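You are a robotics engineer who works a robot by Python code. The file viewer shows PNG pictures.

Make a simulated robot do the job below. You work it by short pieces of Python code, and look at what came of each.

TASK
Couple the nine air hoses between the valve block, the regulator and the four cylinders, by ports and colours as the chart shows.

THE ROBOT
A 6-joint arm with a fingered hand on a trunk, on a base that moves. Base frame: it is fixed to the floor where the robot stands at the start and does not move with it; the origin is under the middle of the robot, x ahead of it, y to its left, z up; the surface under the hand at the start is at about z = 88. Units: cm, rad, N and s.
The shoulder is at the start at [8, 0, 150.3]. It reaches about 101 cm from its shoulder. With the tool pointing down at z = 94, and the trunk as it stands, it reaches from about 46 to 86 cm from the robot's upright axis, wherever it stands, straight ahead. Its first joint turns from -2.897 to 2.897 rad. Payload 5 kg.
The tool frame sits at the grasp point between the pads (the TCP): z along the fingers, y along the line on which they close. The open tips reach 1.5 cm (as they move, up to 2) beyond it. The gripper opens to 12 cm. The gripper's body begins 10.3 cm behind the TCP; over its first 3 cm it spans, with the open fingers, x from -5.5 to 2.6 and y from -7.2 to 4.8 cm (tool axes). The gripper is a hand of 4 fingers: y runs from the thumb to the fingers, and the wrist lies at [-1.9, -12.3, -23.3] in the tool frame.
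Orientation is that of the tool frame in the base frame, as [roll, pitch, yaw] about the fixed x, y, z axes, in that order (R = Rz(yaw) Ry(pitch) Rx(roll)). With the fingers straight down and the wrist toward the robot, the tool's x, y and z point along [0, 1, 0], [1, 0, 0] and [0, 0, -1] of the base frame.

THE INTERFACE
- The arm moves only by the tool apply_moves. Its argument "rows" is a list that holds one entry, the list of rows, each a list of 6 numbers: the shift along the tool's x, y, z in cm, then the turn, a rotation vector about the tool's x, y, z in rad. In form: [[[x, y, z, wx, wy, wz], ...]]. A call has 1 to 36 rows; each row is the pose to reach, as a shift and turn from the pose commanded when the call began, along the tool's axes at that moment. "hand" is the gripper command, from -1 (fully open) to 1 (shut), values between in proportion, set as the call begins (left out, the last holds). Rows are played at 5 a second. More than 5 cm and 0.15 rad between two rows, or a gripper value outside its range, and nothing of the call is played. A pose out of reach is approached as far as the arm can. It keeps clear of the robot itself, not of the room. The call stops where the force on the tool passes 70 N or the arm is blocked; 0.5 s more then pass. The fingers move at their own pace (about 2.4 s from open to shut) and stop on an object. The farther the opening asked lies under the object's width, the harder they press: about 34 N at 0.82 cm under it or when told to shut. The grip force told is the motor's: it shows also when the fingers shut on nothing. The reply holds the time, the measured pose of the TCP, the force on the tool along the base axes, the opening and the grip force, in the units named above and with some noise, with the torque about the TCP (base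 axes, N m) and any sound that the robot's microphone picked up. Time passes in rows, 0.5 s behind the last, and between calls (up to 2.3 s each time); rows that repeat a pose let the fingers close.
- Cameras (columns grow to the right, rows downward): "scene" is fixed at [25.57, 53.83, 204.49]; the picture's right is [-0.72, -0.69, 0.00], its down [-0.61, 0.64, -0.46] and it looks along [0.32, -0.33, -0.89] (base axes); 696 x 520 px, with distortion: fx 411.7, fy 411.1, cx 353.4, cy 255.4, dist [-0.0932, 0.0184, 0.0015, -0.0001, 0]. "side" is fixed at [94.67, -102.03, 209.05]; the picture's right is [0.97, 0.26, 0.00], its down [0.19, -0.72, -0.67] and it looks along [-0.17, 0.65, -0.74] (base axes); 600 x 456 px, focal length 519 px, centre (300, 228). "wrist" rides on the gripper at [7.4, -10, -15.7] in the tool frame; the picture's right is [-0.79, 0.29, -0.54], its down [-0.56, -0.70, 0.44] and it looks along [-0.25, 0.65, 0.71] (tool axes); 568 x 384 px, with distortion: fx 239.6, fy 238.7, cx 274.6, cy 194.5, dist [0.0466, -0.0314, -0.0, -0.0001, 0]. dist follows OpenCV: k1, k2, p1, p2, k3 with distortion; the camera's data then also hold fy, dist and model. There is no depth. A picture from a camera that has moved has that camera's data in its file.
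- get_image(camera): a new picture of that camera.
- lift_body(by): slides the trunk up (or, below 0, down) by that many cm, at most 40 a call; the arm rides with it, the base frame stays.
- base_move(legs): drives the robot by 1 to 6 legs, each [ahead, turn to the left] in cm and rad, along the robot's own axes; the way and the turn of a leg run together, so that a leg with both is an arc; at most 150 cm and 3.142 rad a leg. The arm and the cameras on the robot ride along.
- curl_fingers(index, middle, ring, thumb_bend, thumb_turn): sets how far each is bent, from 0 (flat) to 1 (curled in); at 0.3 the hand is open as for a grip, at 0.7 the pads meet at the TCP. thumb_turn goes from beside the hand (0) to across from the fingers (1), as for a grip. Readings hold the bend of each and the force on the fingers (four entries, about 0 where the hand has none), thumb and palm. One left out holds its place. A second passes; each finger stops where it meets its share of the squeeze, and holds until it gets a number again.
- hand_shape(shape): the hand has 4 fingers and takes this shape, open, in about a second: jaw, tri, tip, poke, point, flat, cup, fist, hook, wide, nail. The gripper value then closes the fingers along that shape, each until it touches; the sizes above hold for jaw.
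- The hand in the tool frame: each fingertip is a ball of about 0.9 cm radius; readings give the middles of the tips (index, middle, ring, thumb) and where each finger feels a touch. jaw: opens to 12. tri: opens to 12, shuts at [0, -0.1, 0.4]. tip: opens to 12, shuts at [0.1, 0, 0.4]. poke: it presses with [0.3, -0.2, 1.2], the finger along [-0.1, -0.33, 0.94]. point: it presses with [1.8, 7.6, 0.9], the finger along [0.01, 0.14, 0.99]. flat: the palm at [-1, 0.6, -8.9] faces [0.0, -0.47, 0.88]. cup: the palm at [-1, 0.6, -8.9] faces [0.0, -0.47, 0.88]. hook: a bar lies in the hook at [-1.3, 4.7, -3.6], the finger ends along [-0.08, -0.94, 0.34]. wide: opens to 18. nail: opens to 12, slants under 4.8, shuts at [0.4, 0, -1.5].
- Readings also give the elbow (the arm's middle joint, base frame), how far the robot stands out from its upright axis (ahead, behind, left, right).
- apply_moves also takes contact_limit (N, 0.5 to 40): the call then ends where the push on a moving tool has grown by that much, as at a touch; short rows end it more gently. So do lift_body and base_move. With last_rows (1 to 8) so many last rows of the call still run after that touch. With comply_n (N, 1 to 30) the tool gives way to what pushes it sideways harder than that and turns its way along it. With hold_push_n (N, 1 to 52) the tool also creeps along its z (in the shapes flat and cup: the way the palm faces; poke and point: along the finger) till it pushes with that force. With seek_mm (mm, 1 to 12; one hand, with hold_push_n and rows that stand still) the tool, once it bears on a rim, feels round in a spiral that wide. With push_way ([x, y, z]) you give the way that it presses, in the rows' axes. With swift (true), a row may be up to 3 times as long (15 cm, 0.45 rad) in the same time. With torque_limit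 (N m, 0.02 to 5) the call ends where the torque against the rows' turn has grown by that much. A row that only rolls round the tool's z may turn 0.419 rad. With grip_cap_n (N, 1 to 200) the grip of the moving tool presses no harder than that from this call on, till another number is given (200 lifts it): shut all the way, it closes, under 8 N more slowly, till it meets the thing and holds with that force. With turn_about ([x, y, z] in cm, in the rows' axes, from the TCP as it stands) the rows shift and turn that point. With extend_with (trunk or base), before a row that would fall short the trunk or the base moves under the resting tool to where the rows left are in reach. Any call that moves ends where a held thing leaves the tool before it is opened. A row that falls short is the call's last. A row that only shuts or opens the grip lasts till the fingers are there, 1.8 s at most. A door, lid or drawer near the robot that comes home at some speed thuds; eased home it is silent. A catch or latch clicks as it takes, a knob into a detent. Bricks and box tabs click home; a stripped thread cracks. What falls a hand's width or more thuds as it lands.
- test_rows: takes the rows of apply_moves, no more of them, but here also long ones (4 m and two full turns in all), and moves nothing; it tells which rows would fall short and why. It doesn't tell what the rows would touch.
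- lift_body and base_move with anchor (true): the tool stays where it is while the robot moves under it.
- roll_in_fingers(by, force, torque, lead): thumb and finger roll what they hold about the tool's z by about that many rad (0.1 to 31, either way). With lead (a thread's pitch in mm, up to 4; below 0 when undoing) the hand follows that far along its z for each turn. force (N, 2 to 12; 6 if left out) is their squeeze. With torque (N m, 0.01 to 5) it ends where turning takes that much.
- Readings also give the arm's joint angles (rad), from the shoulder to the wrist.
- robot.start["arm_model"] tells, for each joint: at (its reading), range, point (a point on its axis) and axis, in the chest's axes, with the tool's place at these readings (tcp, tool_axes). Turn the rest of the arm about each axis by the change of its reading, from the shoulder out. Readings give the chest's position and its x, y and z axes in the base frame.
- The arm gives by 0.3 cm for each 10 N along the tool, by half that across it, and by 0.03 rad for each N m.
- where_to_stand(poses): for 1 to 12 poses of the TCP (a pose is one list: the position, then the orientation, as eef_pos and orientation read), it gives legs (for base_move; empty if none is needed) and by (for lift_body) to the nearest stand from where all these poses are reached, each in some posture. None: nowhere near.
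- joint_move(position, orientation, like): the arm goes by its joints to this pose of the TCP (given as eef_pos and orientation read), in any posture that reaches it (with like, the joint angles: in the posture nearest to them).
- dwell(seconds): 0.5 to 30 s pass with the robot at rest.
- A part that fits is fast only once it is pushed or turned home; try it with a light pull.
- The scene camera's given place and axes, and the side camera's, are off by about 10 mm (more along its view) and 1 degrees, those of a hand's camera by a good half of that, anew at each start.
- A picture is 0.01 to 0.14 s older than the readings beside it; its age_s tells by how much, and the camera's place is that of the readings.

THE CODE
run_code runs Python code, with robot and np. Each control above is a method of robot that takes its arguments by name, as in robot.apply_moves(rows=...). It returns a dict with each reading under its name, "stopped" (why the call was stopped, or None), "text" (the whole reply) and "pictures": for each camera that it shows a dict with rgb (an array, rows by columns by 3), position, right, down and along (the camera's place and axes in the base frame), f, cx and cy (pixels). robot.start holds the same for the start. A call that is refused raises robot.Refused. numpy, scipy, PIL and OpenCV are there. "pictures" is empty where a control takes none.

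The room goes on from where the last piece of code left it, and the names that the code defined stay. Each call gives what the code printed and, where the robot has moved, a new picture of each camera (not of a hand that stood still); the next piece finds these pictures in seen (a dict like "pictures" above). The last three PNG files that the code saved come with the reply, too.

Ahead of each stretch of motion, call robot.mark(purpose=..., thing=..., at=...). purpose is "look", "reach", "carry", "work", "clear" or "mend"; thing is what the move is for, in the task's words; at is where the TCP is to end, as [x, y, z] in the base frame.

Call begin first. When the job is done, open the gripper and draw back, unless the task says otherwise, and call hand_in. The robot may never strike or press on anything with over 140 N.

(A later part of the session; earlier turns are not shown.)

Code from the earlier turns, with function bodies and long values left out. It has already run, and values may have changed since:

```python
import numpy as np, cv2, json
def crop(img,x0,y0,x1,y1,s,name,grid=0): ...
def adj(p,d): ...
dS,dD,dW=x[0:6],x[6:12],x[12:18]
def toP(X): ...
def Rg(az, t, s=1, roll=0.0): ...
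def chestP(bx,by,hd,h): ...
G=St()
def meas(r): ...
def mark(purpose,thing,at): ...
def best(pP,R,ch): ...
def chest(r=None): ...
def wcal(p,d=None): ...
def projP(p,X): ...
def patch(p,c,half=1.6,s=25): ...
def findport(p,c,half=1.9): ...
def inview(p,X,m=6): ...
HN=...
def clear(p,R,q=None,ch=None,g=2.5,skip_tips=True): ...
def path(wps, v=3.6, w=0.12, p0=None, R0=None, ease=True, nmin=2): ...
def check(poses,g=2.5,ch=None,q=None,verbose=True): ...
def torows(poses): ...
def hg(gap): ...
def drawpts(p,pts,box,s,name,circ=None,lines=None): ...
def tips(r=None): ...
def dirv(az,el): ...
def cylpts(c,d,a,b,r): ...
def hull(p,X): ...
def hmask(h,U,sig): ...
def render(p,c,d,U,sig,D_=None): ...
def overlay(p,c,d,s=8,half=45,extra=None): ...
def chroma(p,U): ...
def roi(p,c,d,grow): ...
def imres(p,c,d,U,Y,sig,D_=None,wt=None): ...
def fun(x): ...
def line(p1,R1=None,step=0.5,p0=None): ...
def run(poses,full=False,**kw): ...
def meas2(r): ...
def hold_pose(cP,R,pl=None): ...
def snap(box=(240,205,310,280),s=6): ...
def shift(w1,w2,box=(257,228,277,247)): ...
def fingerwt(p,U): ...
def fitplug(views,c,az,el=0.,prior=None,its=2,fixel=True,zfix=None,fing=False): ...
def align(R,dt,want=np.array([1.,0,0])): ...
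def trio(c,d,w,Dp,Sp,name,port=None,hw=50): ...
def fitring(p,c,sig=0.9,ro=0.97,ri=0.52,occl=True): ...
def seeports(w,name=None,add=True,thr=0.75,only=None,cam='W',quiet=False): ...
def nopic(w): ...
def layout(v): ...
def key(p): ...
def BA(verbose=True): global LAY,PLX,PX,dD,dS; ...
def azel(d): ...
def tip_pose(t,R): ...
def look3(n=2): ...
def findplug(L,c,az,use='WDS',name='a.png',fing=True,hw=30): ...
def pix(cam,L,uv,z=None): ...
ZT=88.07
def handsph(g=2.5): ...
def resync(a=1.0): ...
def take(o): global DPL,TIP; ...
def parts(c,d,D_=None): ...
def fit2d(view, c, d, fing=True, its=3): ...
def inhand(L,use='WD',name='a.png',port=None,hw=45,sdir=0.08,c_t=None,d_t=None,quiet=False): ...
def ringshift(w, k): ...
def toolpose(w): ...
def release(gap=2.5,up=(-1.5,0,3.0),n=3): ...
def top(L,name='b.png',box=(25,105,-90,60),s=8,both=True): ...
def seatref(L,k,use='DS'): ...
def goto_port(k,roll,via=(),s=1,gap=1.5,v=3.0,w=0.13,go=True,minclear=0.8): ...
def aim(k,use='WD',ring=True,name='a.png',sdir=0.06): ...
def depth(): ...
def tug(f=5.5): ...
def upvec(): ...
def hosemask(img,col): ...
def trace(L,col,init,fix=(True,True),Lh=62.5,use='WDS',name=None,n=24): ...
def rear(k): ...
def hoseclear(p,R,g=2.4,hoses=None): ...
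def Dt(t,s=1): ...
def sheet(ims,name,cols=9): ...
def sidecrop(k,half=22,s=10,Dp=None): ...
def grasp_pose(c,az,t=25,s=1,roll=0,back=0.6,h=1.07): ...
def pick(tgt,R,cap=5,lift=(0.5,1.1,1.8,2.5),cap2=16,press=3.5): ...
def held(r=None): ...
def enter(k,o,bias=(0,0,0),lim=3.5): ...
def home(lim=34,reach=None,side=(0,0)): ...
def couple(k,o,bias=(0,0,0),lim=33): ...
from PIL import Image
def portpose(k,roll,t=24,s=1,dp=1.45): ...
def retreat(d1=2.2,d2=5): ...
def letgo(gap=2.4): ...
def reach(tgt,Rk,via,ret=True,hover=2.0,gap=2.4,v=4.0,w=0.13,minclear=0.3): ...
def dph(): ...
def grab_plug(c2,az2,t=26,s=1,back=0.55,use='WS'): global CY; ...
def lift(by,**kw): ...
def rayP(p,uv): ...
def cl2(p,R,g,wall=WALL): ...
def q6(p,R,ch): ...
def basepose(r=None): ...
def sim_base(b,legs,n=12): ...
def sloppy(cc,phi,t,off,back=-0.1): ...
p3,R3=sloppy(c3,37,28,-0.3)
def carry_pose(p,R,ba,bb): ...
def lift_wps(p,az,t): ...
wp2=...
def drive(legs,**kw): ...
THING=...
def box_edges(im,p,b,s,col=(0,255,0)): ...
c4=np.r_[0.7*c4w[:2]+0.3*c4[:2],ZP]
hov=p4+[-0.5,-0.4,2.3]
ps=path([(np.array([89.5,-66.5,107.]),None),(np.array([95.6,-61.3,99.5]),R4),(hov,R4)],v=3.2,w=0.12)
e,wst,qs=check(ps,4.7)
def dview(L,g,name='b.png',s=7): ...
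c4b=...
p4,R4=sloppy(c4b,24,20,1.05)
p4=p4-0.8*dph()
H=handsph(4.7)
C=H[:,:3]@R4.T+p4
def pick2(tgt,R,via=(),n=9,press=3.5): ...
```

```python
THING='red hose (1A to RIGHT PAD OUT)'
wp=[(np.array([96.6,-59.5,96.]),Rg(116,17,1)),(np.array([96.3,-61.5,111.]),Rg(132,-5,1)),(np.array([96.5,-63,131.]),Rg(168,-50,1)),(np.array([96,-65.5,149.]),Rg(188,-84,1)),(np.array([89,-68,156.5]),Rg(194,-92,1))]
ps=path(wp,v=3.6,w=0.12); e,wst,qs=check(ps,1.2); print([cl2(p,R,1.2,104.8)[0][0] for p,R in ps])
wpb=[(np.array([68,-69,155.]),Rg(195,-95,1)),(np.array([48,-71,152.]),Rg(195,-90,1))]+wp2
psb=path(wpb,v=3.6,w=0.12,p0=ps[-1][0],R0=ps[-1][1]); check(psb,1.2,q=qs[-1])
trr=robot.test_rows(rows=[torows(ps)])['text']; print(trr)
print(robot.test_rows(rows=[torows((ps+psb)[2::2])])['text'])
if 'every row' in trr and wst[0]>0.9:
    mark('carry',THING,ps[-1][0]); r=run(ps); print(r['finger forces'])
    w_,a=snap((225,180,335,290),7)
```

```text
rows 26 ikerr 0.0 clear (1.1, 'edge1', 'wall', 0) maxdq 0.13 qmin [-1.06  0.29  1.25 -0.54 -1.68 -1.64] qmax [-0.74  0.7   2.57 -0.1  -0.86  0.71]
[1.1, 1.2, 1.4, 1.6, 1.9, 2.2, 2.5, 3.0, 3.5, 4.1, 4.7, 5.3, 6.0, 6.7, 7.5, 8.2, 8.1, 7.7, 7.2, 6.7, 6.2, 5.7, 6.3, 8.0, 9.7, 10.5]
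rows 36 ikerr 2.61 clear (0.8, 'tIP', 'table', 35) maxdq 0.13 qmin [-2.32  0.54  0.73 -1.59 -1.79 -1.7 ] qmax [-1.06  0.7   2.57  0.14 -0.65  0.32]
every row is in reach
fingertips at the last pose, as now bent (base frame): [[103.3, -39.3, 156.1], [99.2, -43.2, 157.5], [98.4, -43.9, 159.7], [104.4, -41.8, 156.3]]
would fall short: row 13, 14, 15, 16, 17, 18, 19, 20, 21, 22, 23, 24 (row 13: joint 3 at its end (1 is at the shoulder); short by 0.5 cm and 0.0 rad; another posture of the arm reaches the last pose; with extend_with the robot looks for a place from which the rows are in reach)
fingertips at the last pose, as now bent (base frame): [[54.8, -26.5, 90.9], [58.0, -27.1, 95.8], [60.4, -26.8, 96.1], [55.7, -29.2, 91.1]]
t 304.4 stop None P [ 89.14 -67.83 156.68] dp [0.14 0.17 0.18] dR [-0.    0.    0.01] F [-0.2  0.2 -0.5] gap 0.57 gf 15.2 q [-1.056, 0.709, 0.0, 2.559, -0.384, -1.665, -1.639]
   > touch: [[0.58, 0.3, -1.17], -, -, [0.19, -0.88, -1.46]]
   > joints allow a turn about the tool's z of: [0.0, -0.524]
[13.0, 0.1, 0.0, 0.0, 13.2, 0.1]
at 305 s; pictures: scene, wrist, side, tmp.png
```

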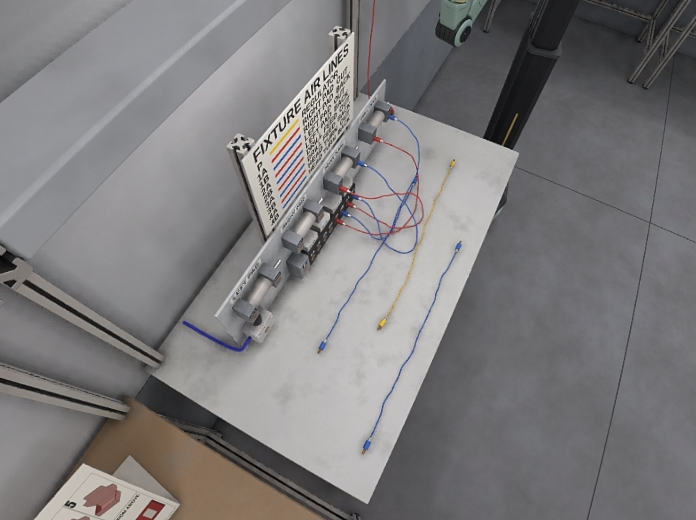

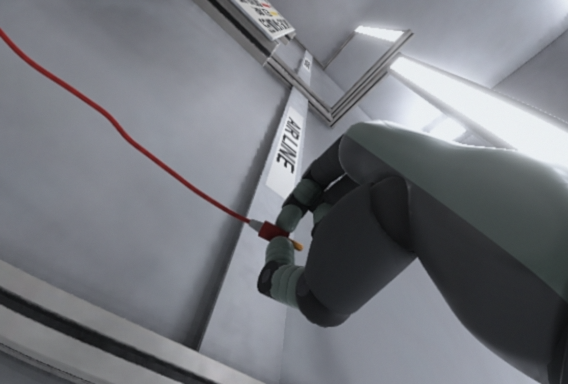

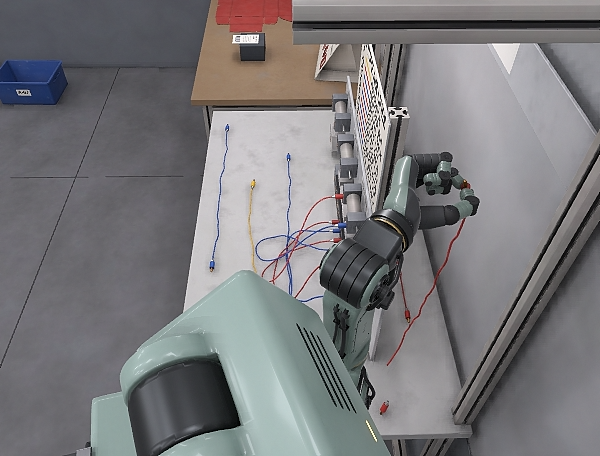

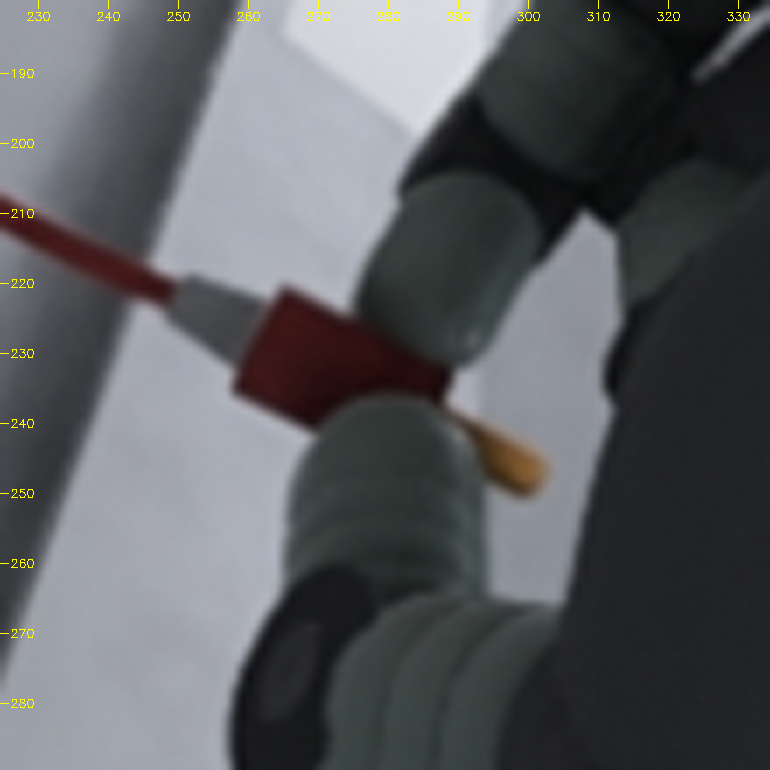

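```python
a=crop(seen['side']['rgb'],340,290,460,430,7,'tmp.png',10)
L=look3(1)
b=crop(L[1]['rgb'],340,290,460,430,7,'tmp.png',10); sheet([a,b],'a.png')
sheet([crop(seen['scene']['rgb'],340,40,430,150,8,'tmp.png',10),crop(L[2]['rgb'],340,40,430,150,8,'tmp.png',10)],'b.png')
```

```text
at 308 s; pictures: a.png, tmp.png, b.png
```

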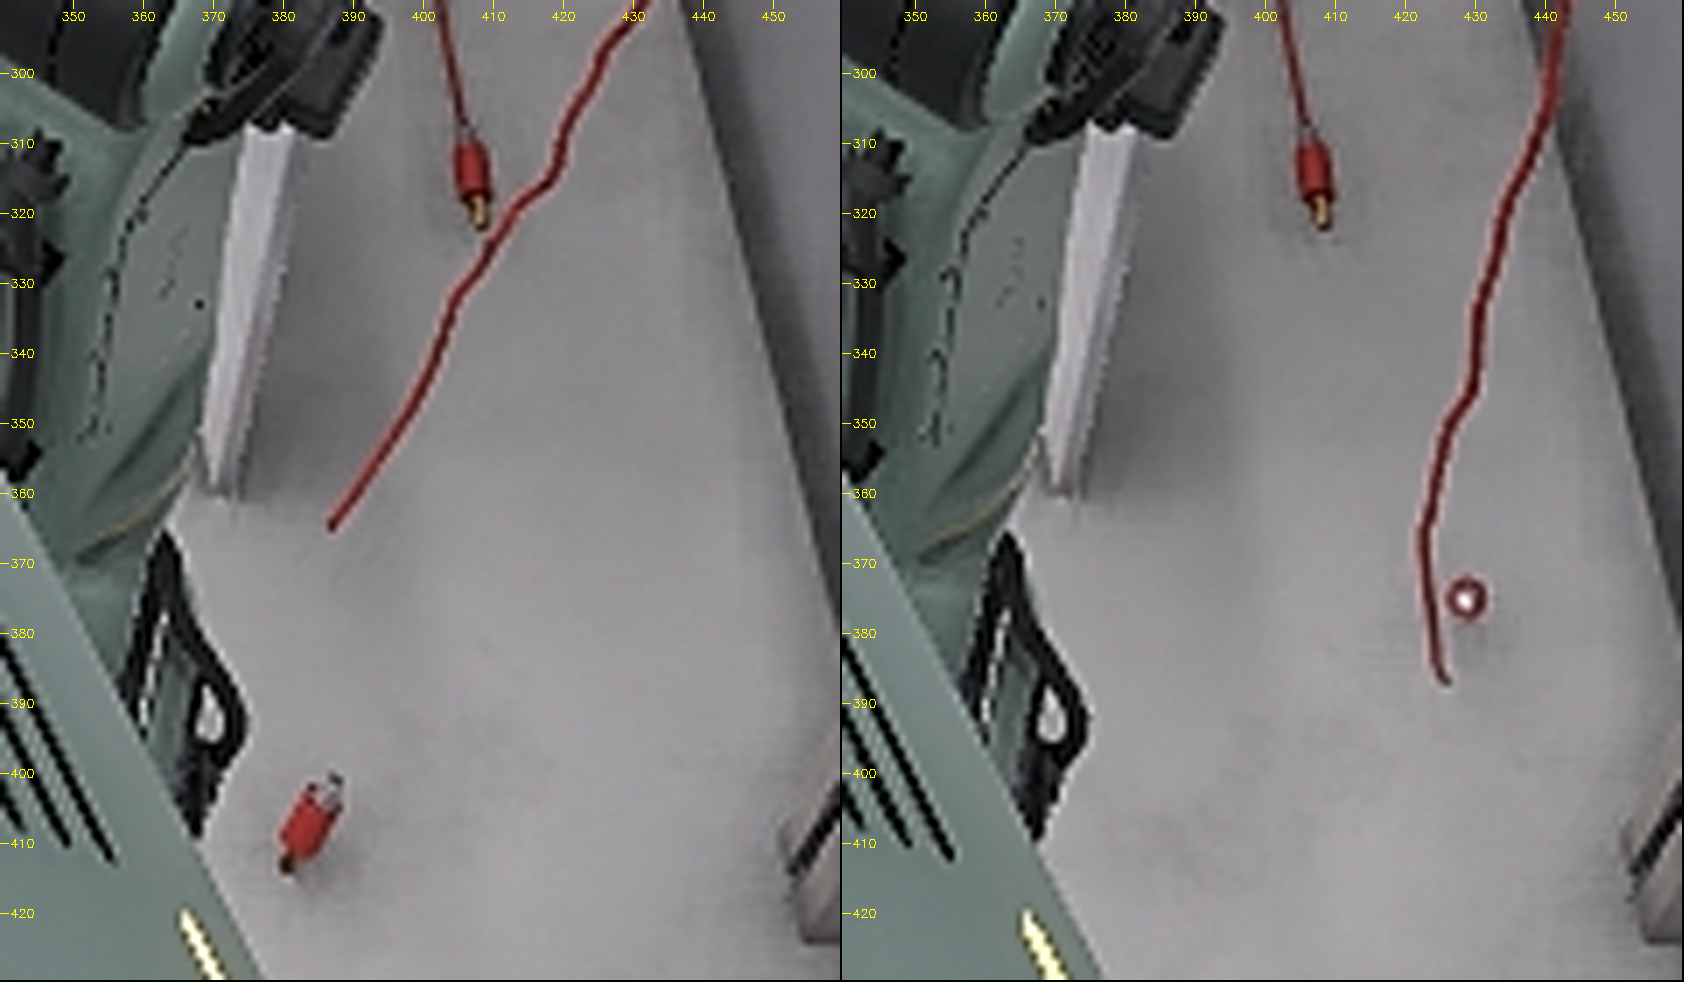

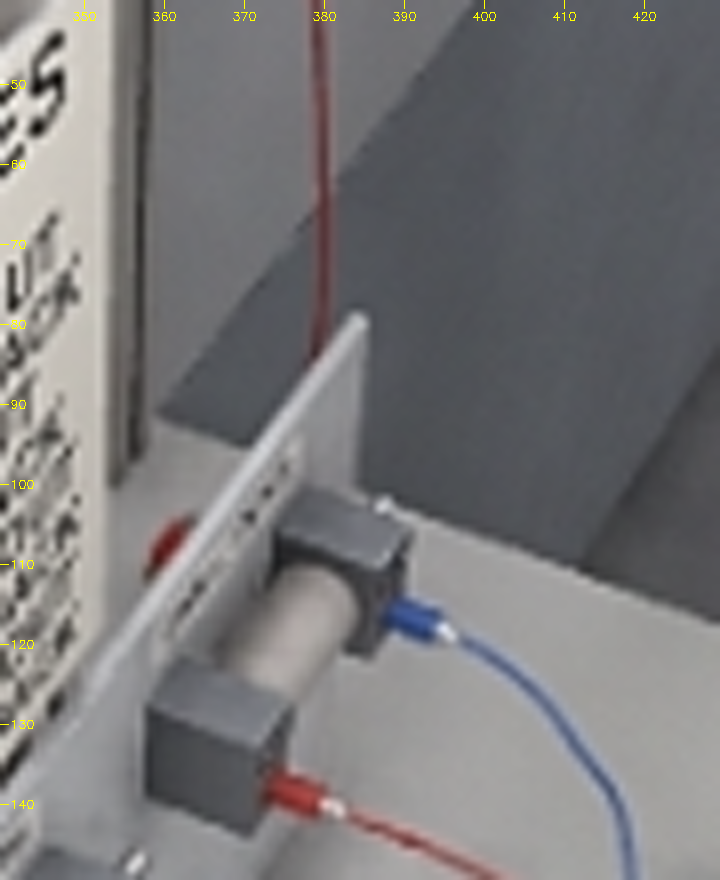

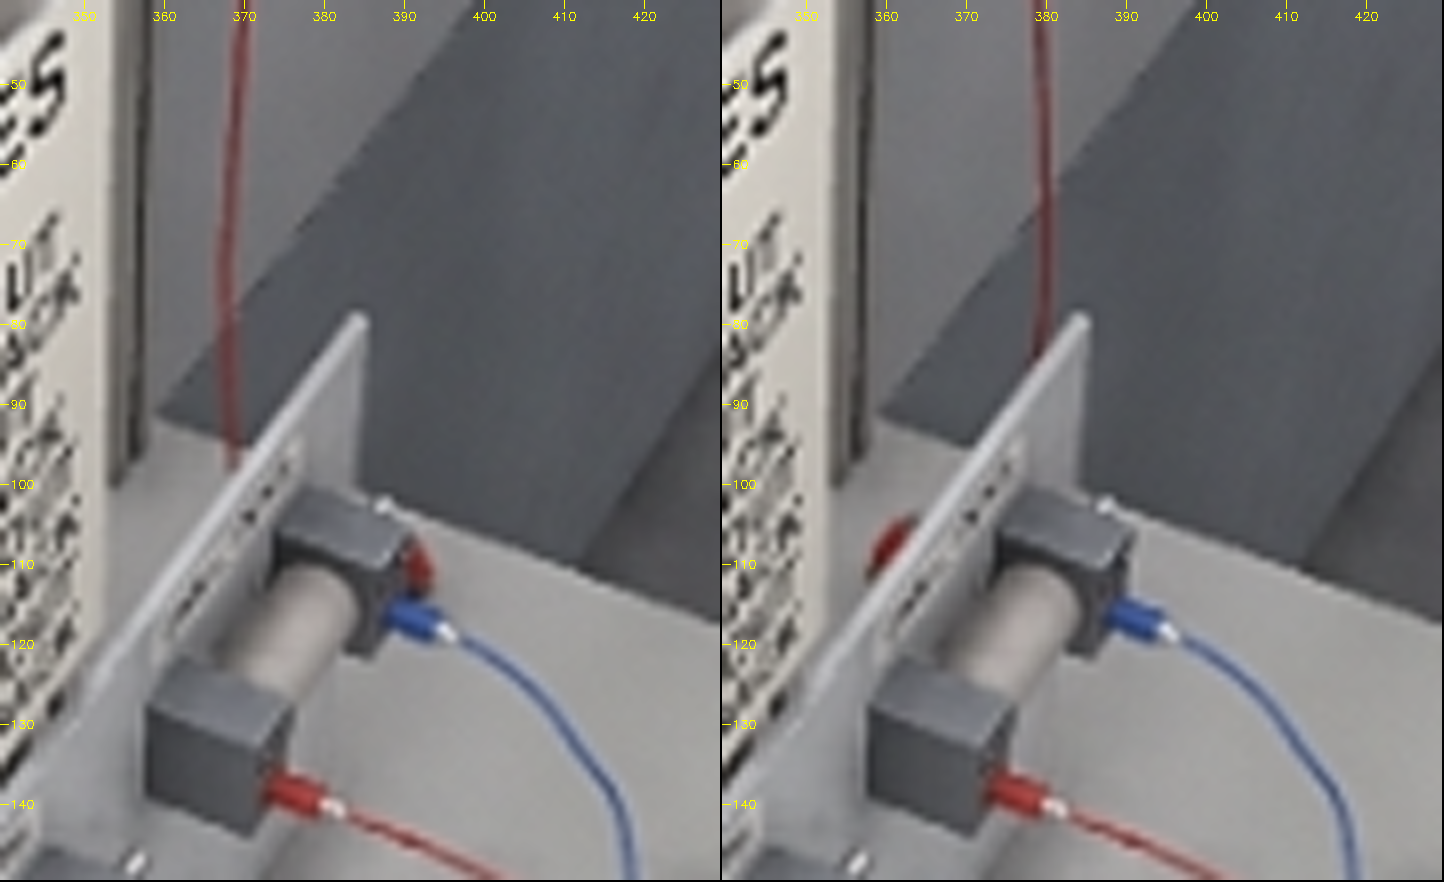

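```python
wpb=[(np.array([80,-67,153.]),Rg(182,-88,1)),(np.array([64,-68,151.]),Rg(180,-88,1)),(np.array([48,-70.5,147.]),Rg(190,-84,1)),(np.array([40.5,-67,135.]),Rg(196,-68,1)),(np.array([39,-56,118.]),Rg(195,-44,1)),(np.array([40.5,-46.5,102.]),Rg(185,-15,1)),(np.array([44.5,-42.5,92.]),Rg(177,14,1)),(np.array([45,-42,88.2]),Rg(175,20,1))]
psb=path(wpb,v=3.4,w=0.12); e,wst,qs=check(psb,1.2); print(qs[::3].round(2))
print(robot.test_rows(rows=[torows(psb[-36:])])['text'])
```

```text
rows 36 ikerr 0.01 clear (1.0, 'tIP', 'table', 35) maxdq 0.21 qmin [-2.29  0.53  0.74 -1.61 -1.8  -1.64] qmax [-1.06  0.71  2.56  0.23 -0.65  0.3 ]
[[-1.06  0.71  2.56 -0.38 -1.66 -1.64]
 [-1.37  0.65  2.49 -0.85 -1.58 -1.56]
 [-1.68  0.63  2.39 -1.24 -1.56 -1.43]
 [-1.93  0.63  2.27 -1.49 -1.58 -1.31]
 [-2.16  0.63  2.2  -1.59 -1.65 -1.21]
 [-2.28  0.62  2.08 -1.56 -1.75 -1.  ]
 [-2.26  0.56  1.99 -1.36 -1.8  -0.72]
 [-2.15  0.53  1.86 -1.1  -1.77 -0.43]
 [-2.02  0.53  1.69 -0.85 -1.65 -0.19]
 [-1.89  0.54  1.48 -0.62 -1.49  0.07]
 [-1.74  0.57  1.24 -0.37 -1.24  0.26]
 [-1.56  0.56  1.05 -0.05 -0.95  0.3 ]
 [-1.48  0.61  0.74  0.23 -0.65  0.2 ]]
would fall short: row 13, 14, 15, 16, 17, 18, 19, 20, 21 (row 13: the arm would meet the robot's body; short by 1.3 cm and 0.017 rad; another posture of the arm reaches the last pose; with extend_with the robot looks for a place from which the rows are in reach)
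fingertips at the last pose, as now bent (base frame): [[55.1, -26.2, 89.9], [58.7, -26.8, 94.6], [61.1, -26.5, 94.6], [55.8, -28.9, 90.0]]
at 309 s; pictures: scene, wrist, side
```

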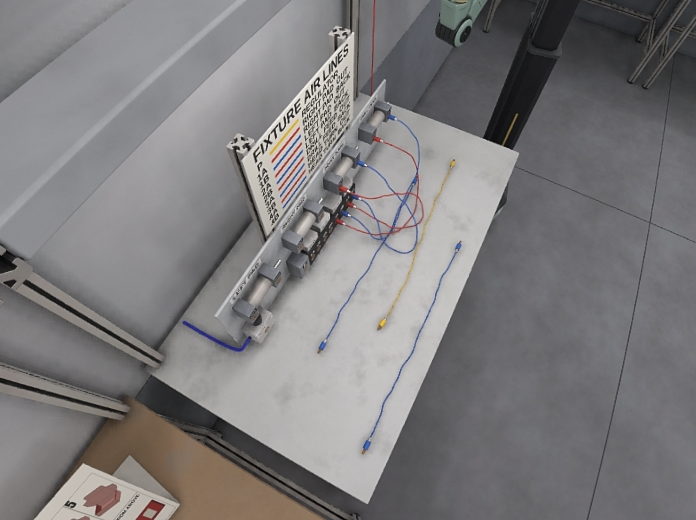

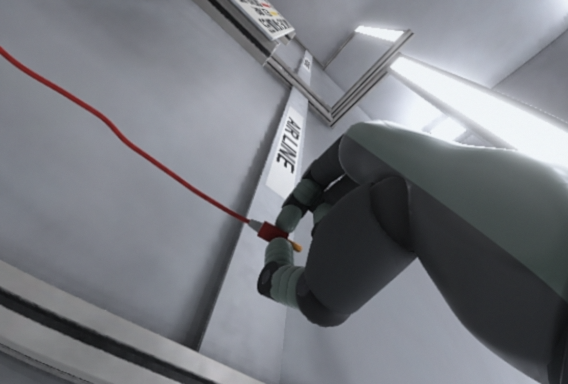

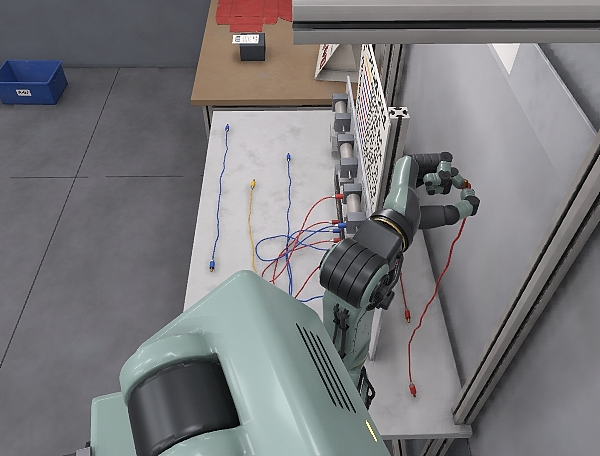

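```python
wpb=[(np.array([80,-67,153.]),Rg(182,-88,1)),(np.array([65,-68,150.]),Rg(178,-82,1)),(np.array([52,-68.5,142.]),Rg(180,-64,1)),(np.array([44.5,-65,129.]),Rg(183,-44,1)),(np.array([40.5,-56,114.]),Rg(185,-26,1)),(np.array([41,-46.5,100.]),Rg(182,-5,1)),(np.array([44.5,-42.5,92.]),Rg(177,15,1)),(np.array([45,-42,88.2]),Rg(175,20,1))]
psb=path(wpb,v=3.4,w=0.12); e,wst,qs=check(psb,1.2); print(qs[::3].round(2))
trr=robot.test_rows(rows=[torows(psb[-36:])])['text']; print(trr)
if 'every row' in trr and len(psb)<=36:
    mark('carry',THING,psb[-1][0]); r=run(psb); print(r['finger forces'])
    L=look3(); top(L,'b.png',box=(25,110,-100,60),s=7)
```

```text
rows 33 ikerr 0.17 clear (1.0, 'tIP', 'table', 32) maxdq 0.21 qmin [-2.1   0.5   0.74 -1.51 -2.01 -1.64] qmax [-1.06  0.71  2.56  0.23 -0.65  0.32]
[[-1.06  0.71  2.56 -0.38 -1.66 -1.64]
 [-1.37  0.65  2.48 -0.85 -1.58 -1.56]
 [-1.68  0.66  2.38 -1.25 -1.6  -1.41]
 [-1.91  0.69  2.25 -1.48 -1.7  -1.25]
 [-2.05  0.7   2.14 -1.5  -1.87 -1.02]
 [-2.1   0.65  2.07 -1.34 -2.   -0.7 ]
 [-2.06  0.57  1.99 -1.05 -1.99 -0.35]
 [-1.98  0.52  1.83 -0.79 -1.85 -0.07]
 [-1.86  0.5   1.65 -0.55 -1.62  0.14]
 [-1.74  0.52  1.38 -0.34 -1.33  0.27]
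 [-1.56  0.55  1.07 -0.03 -0.96  0.3 ]
 [-1.48  0.61  0.74  0.23 -0.65  0.2 ]]
every row is in reach
fingertips at the last pose, as now bent (base frame): [[55.1, -26.2, 89.9], [58.7, -26.8, 94.6], [61.1, -26.5, 94.6], [55.8, -28.9, 90.0]]
t 316.5 stop None P [ 45.08 -42.08  88.46] dp [ 0.08 -0.08  0.26] dR [ 0.  0. -0.] F [0.7 0.6 0.5] gap 0.46 gf 6.9 q [-1.477, 0.604, 0.0, 0.747, 0.23, -0.651, 0.201]
   > touch: [[0.51, 0.3, -1.22], -, -, [0.29, -0.92, -1.39]]
   > joints allow a turn about the tool's z of: [0.873, -0.349]
[10.2, 0.0, 0.0, 0.0, 9.5, 0.0]
at 316 s; pictures: scene, wrist, side, b.png
```

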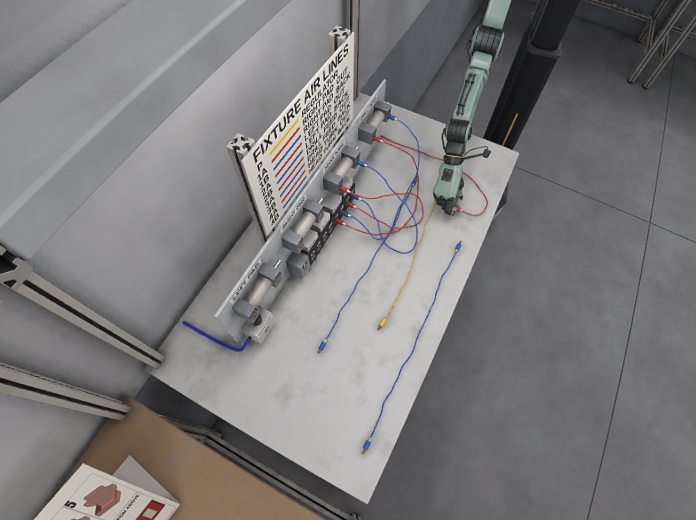

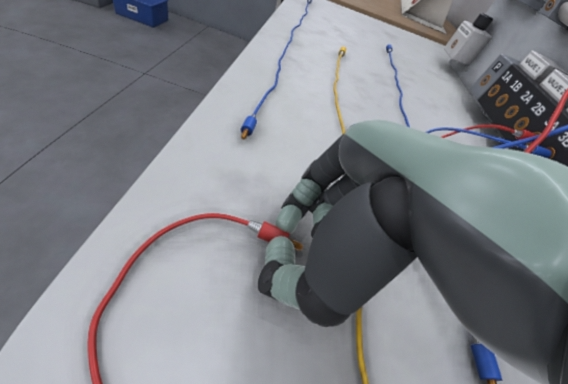

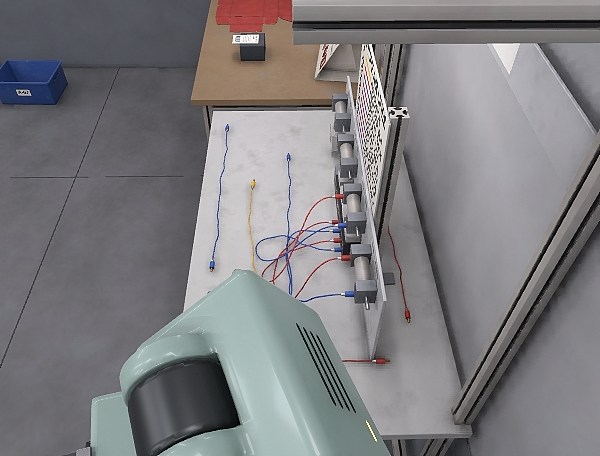

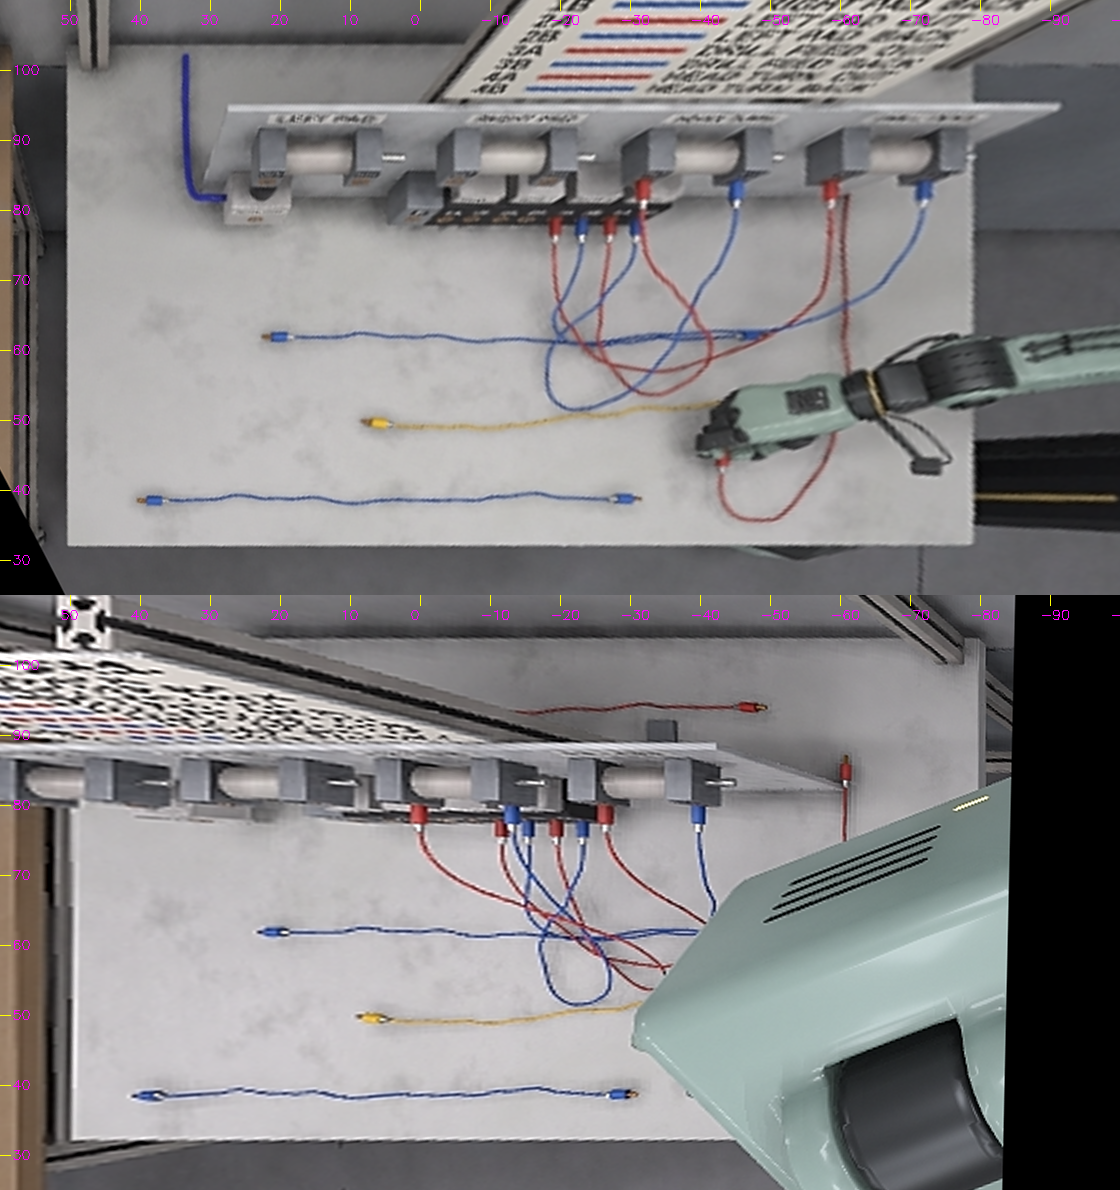

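```python
L=look3(3)
c_,a_=findplug(L,(84.6,-61),0,'D',name=None)
Dp=adj(L[1],dD); 
a=crop(L[1]['rgb'],345,335,400,385,16,'tmp.png',5)
b=crop(L[2]['rgb'],425,130,500,220,9,'tmp.png',10); sheet([a,b],'a.png')
print(pix('D',L,(370.5,360),ZT),pix('D',L,(373.5,360),ZT))
```

```text
D [ 84.65 -60.92] -1.7 | all [ 84.65 -60.92] -1.7
[ 82.37 -60.39  88.07] [ 83.14 -60.41  88.07]
at 316 s; pictures: tmp.png, a.png
```

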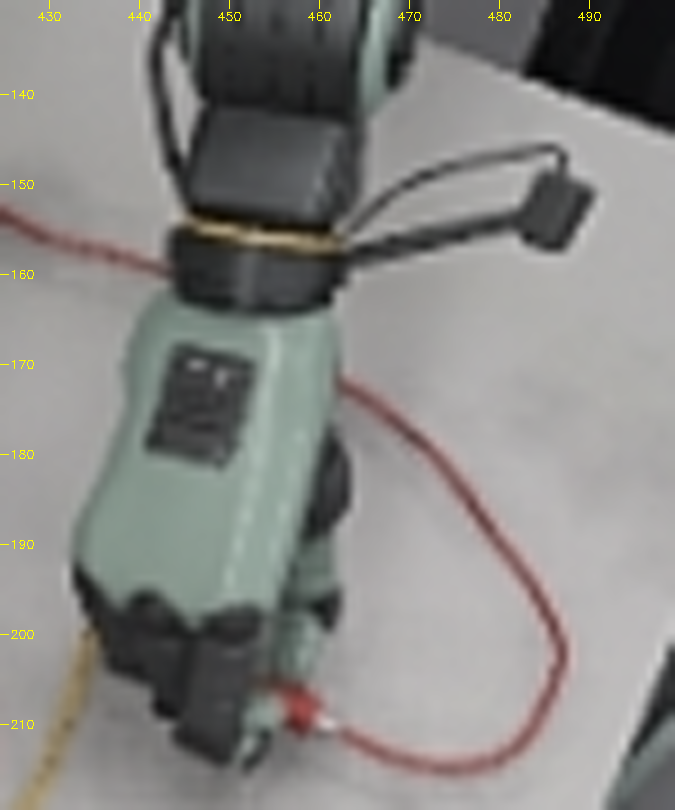

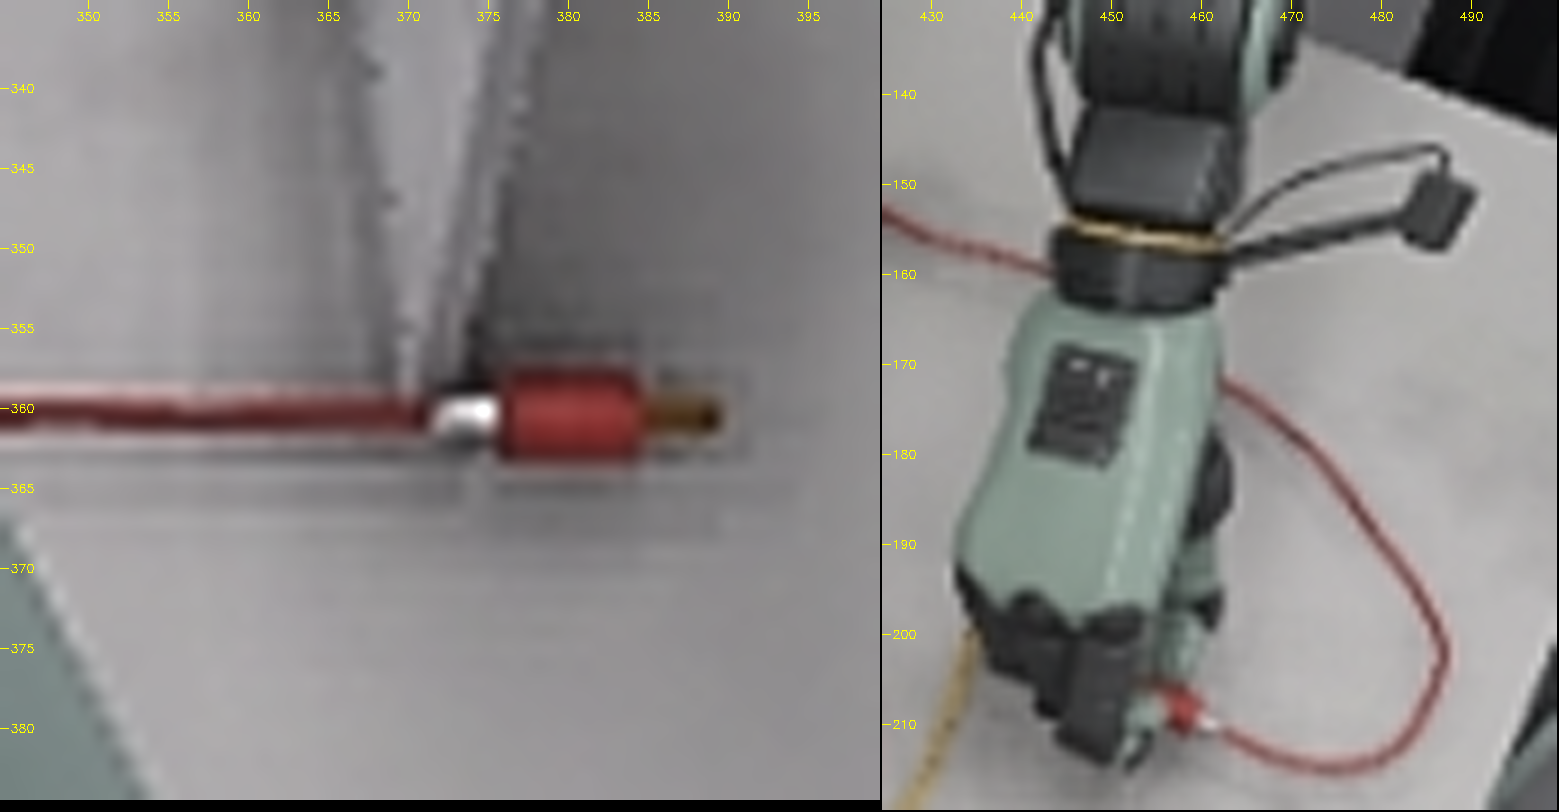

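```python
bn=basepose(); turn=0.42; bt=bn+[0,0,turn]; cht=chestP(*bt,chest()[0][2])
wpa=[(np.array([43,-46,97.]),Rg(180,5,1)),(np.array([46,-58,118.]),Rg(183,-30,1)),(np.array([55,-66,138.]),Rg(180,-62,1))]
psa=path(wpa,v=4.0,w=0.13); e,wst,qs=check(psa,1.2)
print(robot.test_rows(rows=[torows(psa)])['text'])
pa,Ra=carry_pose(*psa[-1],bn,bt); print(pa)
wpc=[(np.array([37.5,-70,148.]),Rg(205,-82,1)),(np.array([38,-70,152.5]),Rg(205,-88,1)),(np.array([38,-68.5,141.]),Rg(203,-74,1)),(np.array([37.5,-61,126.]),Rg(200,-52,1)),(np.array([38,-49,107.]),Rg(195,-20,1)),(np.array([43.5,-41.5,93.]),Rg(190,13,1)),(np.array([44.5,-40.5,88.0]),Rg(188,20,1))]
psc=path(wpc,v=3.4,w=0.12,p0=pa,R0=Ra); e,wst,qs2=check(psc,1.2,ch=cht,q=qs[-1]); print(qs2[::3].round(2))
print('R3',best(p3,R3,cht))
```

```text
rows 17 ikerr 0.01 clear (2.1, 'tIP', 'table', 0) maxdq 0.17 qmin [-1.98  0.45  0.75 -1.35 -1.94 -0.83] qmax [-1.48  0.61  2.13  0.23 -0.65  0.31]
every row is in reach
fingertips at the last pose, as now bent (base frame): [[70.2, -46.9, 138.4], [66.5, -49.2, 142.5], [66.9, -49.3, 144.8], [70.7, -49.3, 138.6]]
[ 34.67 -69.58 138.  ]
rows 29 ikerr 0.01 clear (0.8, 'tIP', 'table', 28) maxdq 0.18 qmin [-2.01  0.46  0.65 -1.56 -1.89 -1.24] qmax [-0.99  0.71  2.16  0.51 -0.71  0.06]
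[[-1.98  0.61  2.13 -1.35 -1.89 -0.83]
 [-2.    0.64  2.15 -1.48 -1.76 -1.05]
 [-2.01  0.71  2.15 -1.56 -1.64 -1.24]
 [-1.96  0.59  2.14 -1.46 -1.75 -0.99]
 [-1.85  0.52  2.07 -1.24 -1.81 -0.69]
 [-1.71  0.48  1.95 -0.97 -1.78 -0.41]
 [-1.56  0.46  1.8  -0.69 -1.66 -0.17]
 [-1.41  0.47  1.59 -0.43 -1.46  0.  ]
 [-1.21  0.49  1.35 -0.09 -1.19  0.06]
 [-1.03  0.58  0.91  0.33 -0.87 -0.11]]
R3 (array([-0.32,  0.56,  0.76,  0.32, -0.56,  0.29]), 'elbow', array([ 74., -90., 120.]))
at 316 s; pictures: scene, wrist, side
```

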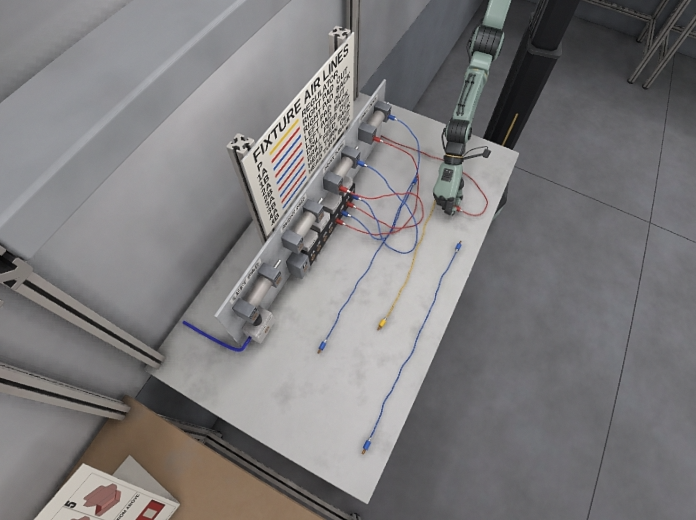

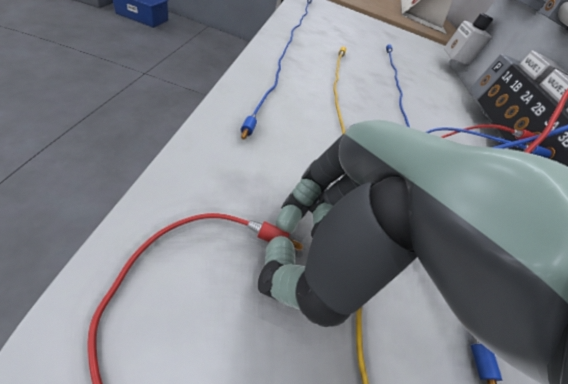

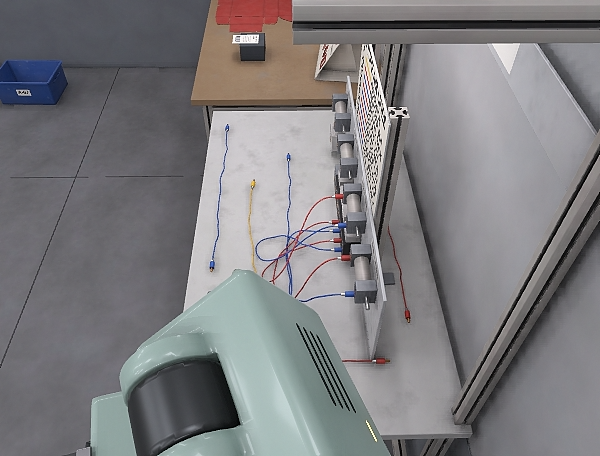

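```python
wpa=[(np.array([43,-46,97.]),Rg(180,5,1)),(np.array([47,-60,118.]),Rg(183,-30,1)),(np.array([57,-70,138.]),Rg(178,-62,1))]
psa=path(wpa,v=4.0,w=0.13); e,wst,qs=check(psa,1.2)
trr=robot.test_rows(rows=[torows(psa)])['text']; print(trr)
if 'every row' in trr:
    mark('mend',THING,[38,-73,138]); r=run(psa)
    r=drive([[0,turn]],contact_limit=4); print(r['finger forces'])
    L=look3(1); top(L,'b.png',box=(25,110,-100,0),s=7)
```

```text
rows 18 ikerr 0.01 clear (2.1, 'tIP', 'table', 0) maxdq 0.17 qmin [-2.    0.43  0.75 -1.42 -1.98 -0.9 ] qmax [-1.48  0.6   2.24  0.23 -0.65  0.31]
every row is in reach
fingertips at the last pose, as now bent (base frame): [[73.2, -50.1, 138.4], [69.5, -52.3, 142.5], [69.9, -52.4, 144.8], [73.7, -52.5, 138.6]]
t 320.6 stop None P [ 57.18 -69.97 138.21] dp [0.18 0.03 0.21] dR [ 0.  0. -0.] F [-0.7  0.4 -0.3] gap 0.45 gf 7.2 q [-1.998, 0.572, 0.0, 2.244, -1.419, -1.927, -0.908]
   > touch: [[0.37, 0.28, -1.13], -, -, [0.26, -0.86, -1.4]]
   > joints allow a turn about the tool's z of: [1.745, -0.175]
t 324.5 stop None P [ 38.41 -72.36 138.19] dp [0. 0. 0.] dR [0. 0. 0.] F [-0.   0.2  0.2] gap 0.44 gf 7.2 q [-1.998, 0.571, 0.0, 2.243, -1.419, -1.925, -0.908]
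   > touch: [[0.33, 0.29, -1.12], -, -, [0.35, -0.91, -1.41]]
base [  53.49 -115.42    0.64]
[6.9, 0.0, 0.0, 0.0, 6.7, 0.0]
at 325 s; pictures: scene, wrist, side, b.png
```

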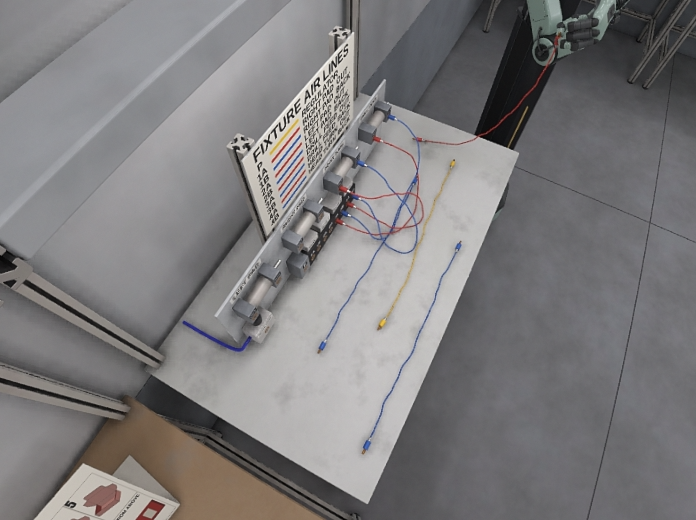

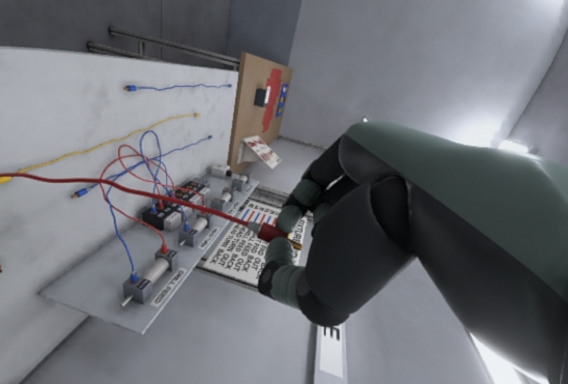

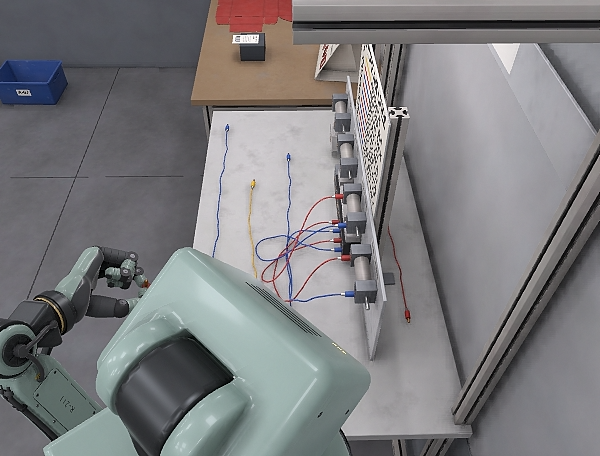

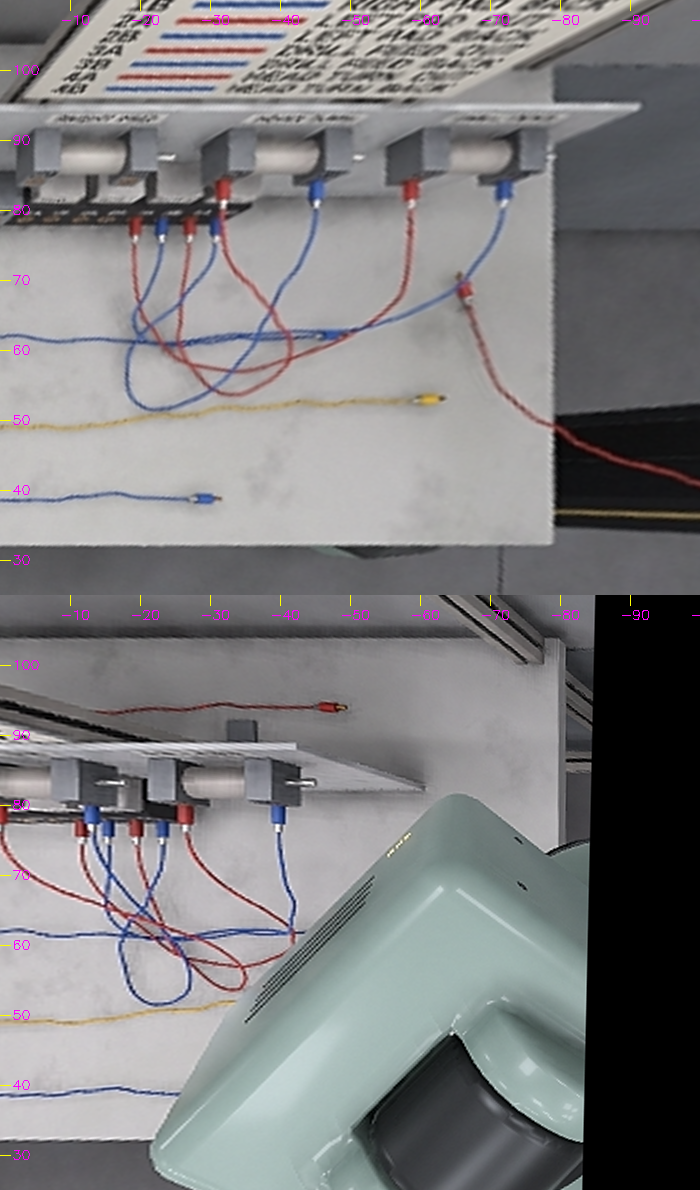

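```python
wpc=[(np.array([38.3,-71.5,147.]),Rg(204,-78,1)),(np.array([38.3,-70.5,151.]),Rg(205,-85,1)),(np.array([38.5,-68.5,140.]),Rg(203,-72,1)),(np.array([38,-61,126.]),Rg(200,-52,1)),(np.array([38.5,-49,107.]),Rg(195,-20,1)),(np.array([43.5,-41,93.]),Rg(190,13,1)),(np.array([44.3,-40,87.8]),Rg(188,20,1))]
psc=path(wpc,v=3.4,w=0.12); e,wst,qs2=check(psc,1.2)
trr=robot.test_rows(rows=[torows(psc)])['text']; print(trr)
if 'every row' in trr:
    mark('mend',THING,psc[-1][0]); r=run(psc); print(r['finger forces'],tips()[[0,3]])
    L=look3(2); top(L,'b.png',box=(25,110,-100,0),s=7)
```

```text
rows 28 ikerr 0.01 clear (0.6, 'tIP', 'table', 27) maxdq 0.18 qmin [-2.04  0.45  0.62 -1.57 -1.93 -1.25] qmax [-1.    0.69  2.24  0.52 -0.69  0.06]
every row is in reach
fingertips at the last pose, as now bent (base frame): [[53.5, -24.7, 89.3], [57.1, -24.4, 94.0], [59.4, -23.6, 94.0], [54.7, -26.9, 89.5]]
t 330.7 stop None P [ 44.39 -39.92  87.81] dp [0.09 0.08 0.01] dR [-0.  0.  0.] F [-0.7  0.2  0.1] gap 0.36 gf 7.5 q [-1.0, 0.668, 0.0, 0.614, 0.518, -0.695, -0.257]
   > touch: [[0.4, 0.44, -1.09], -, -, [0.28, -0.89, -1.23]]
   > joints allow a turn about the tool's z of: [0.873, -0.175]
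[11.8, 0.1, 0.1, 0.0, 10.8, 0.0] [[ 44.29 -39.01  89.32]
 [ 44.8  -41.46  89.51]]
at 331 s; pictures: scene, wrist, side, b.png
```

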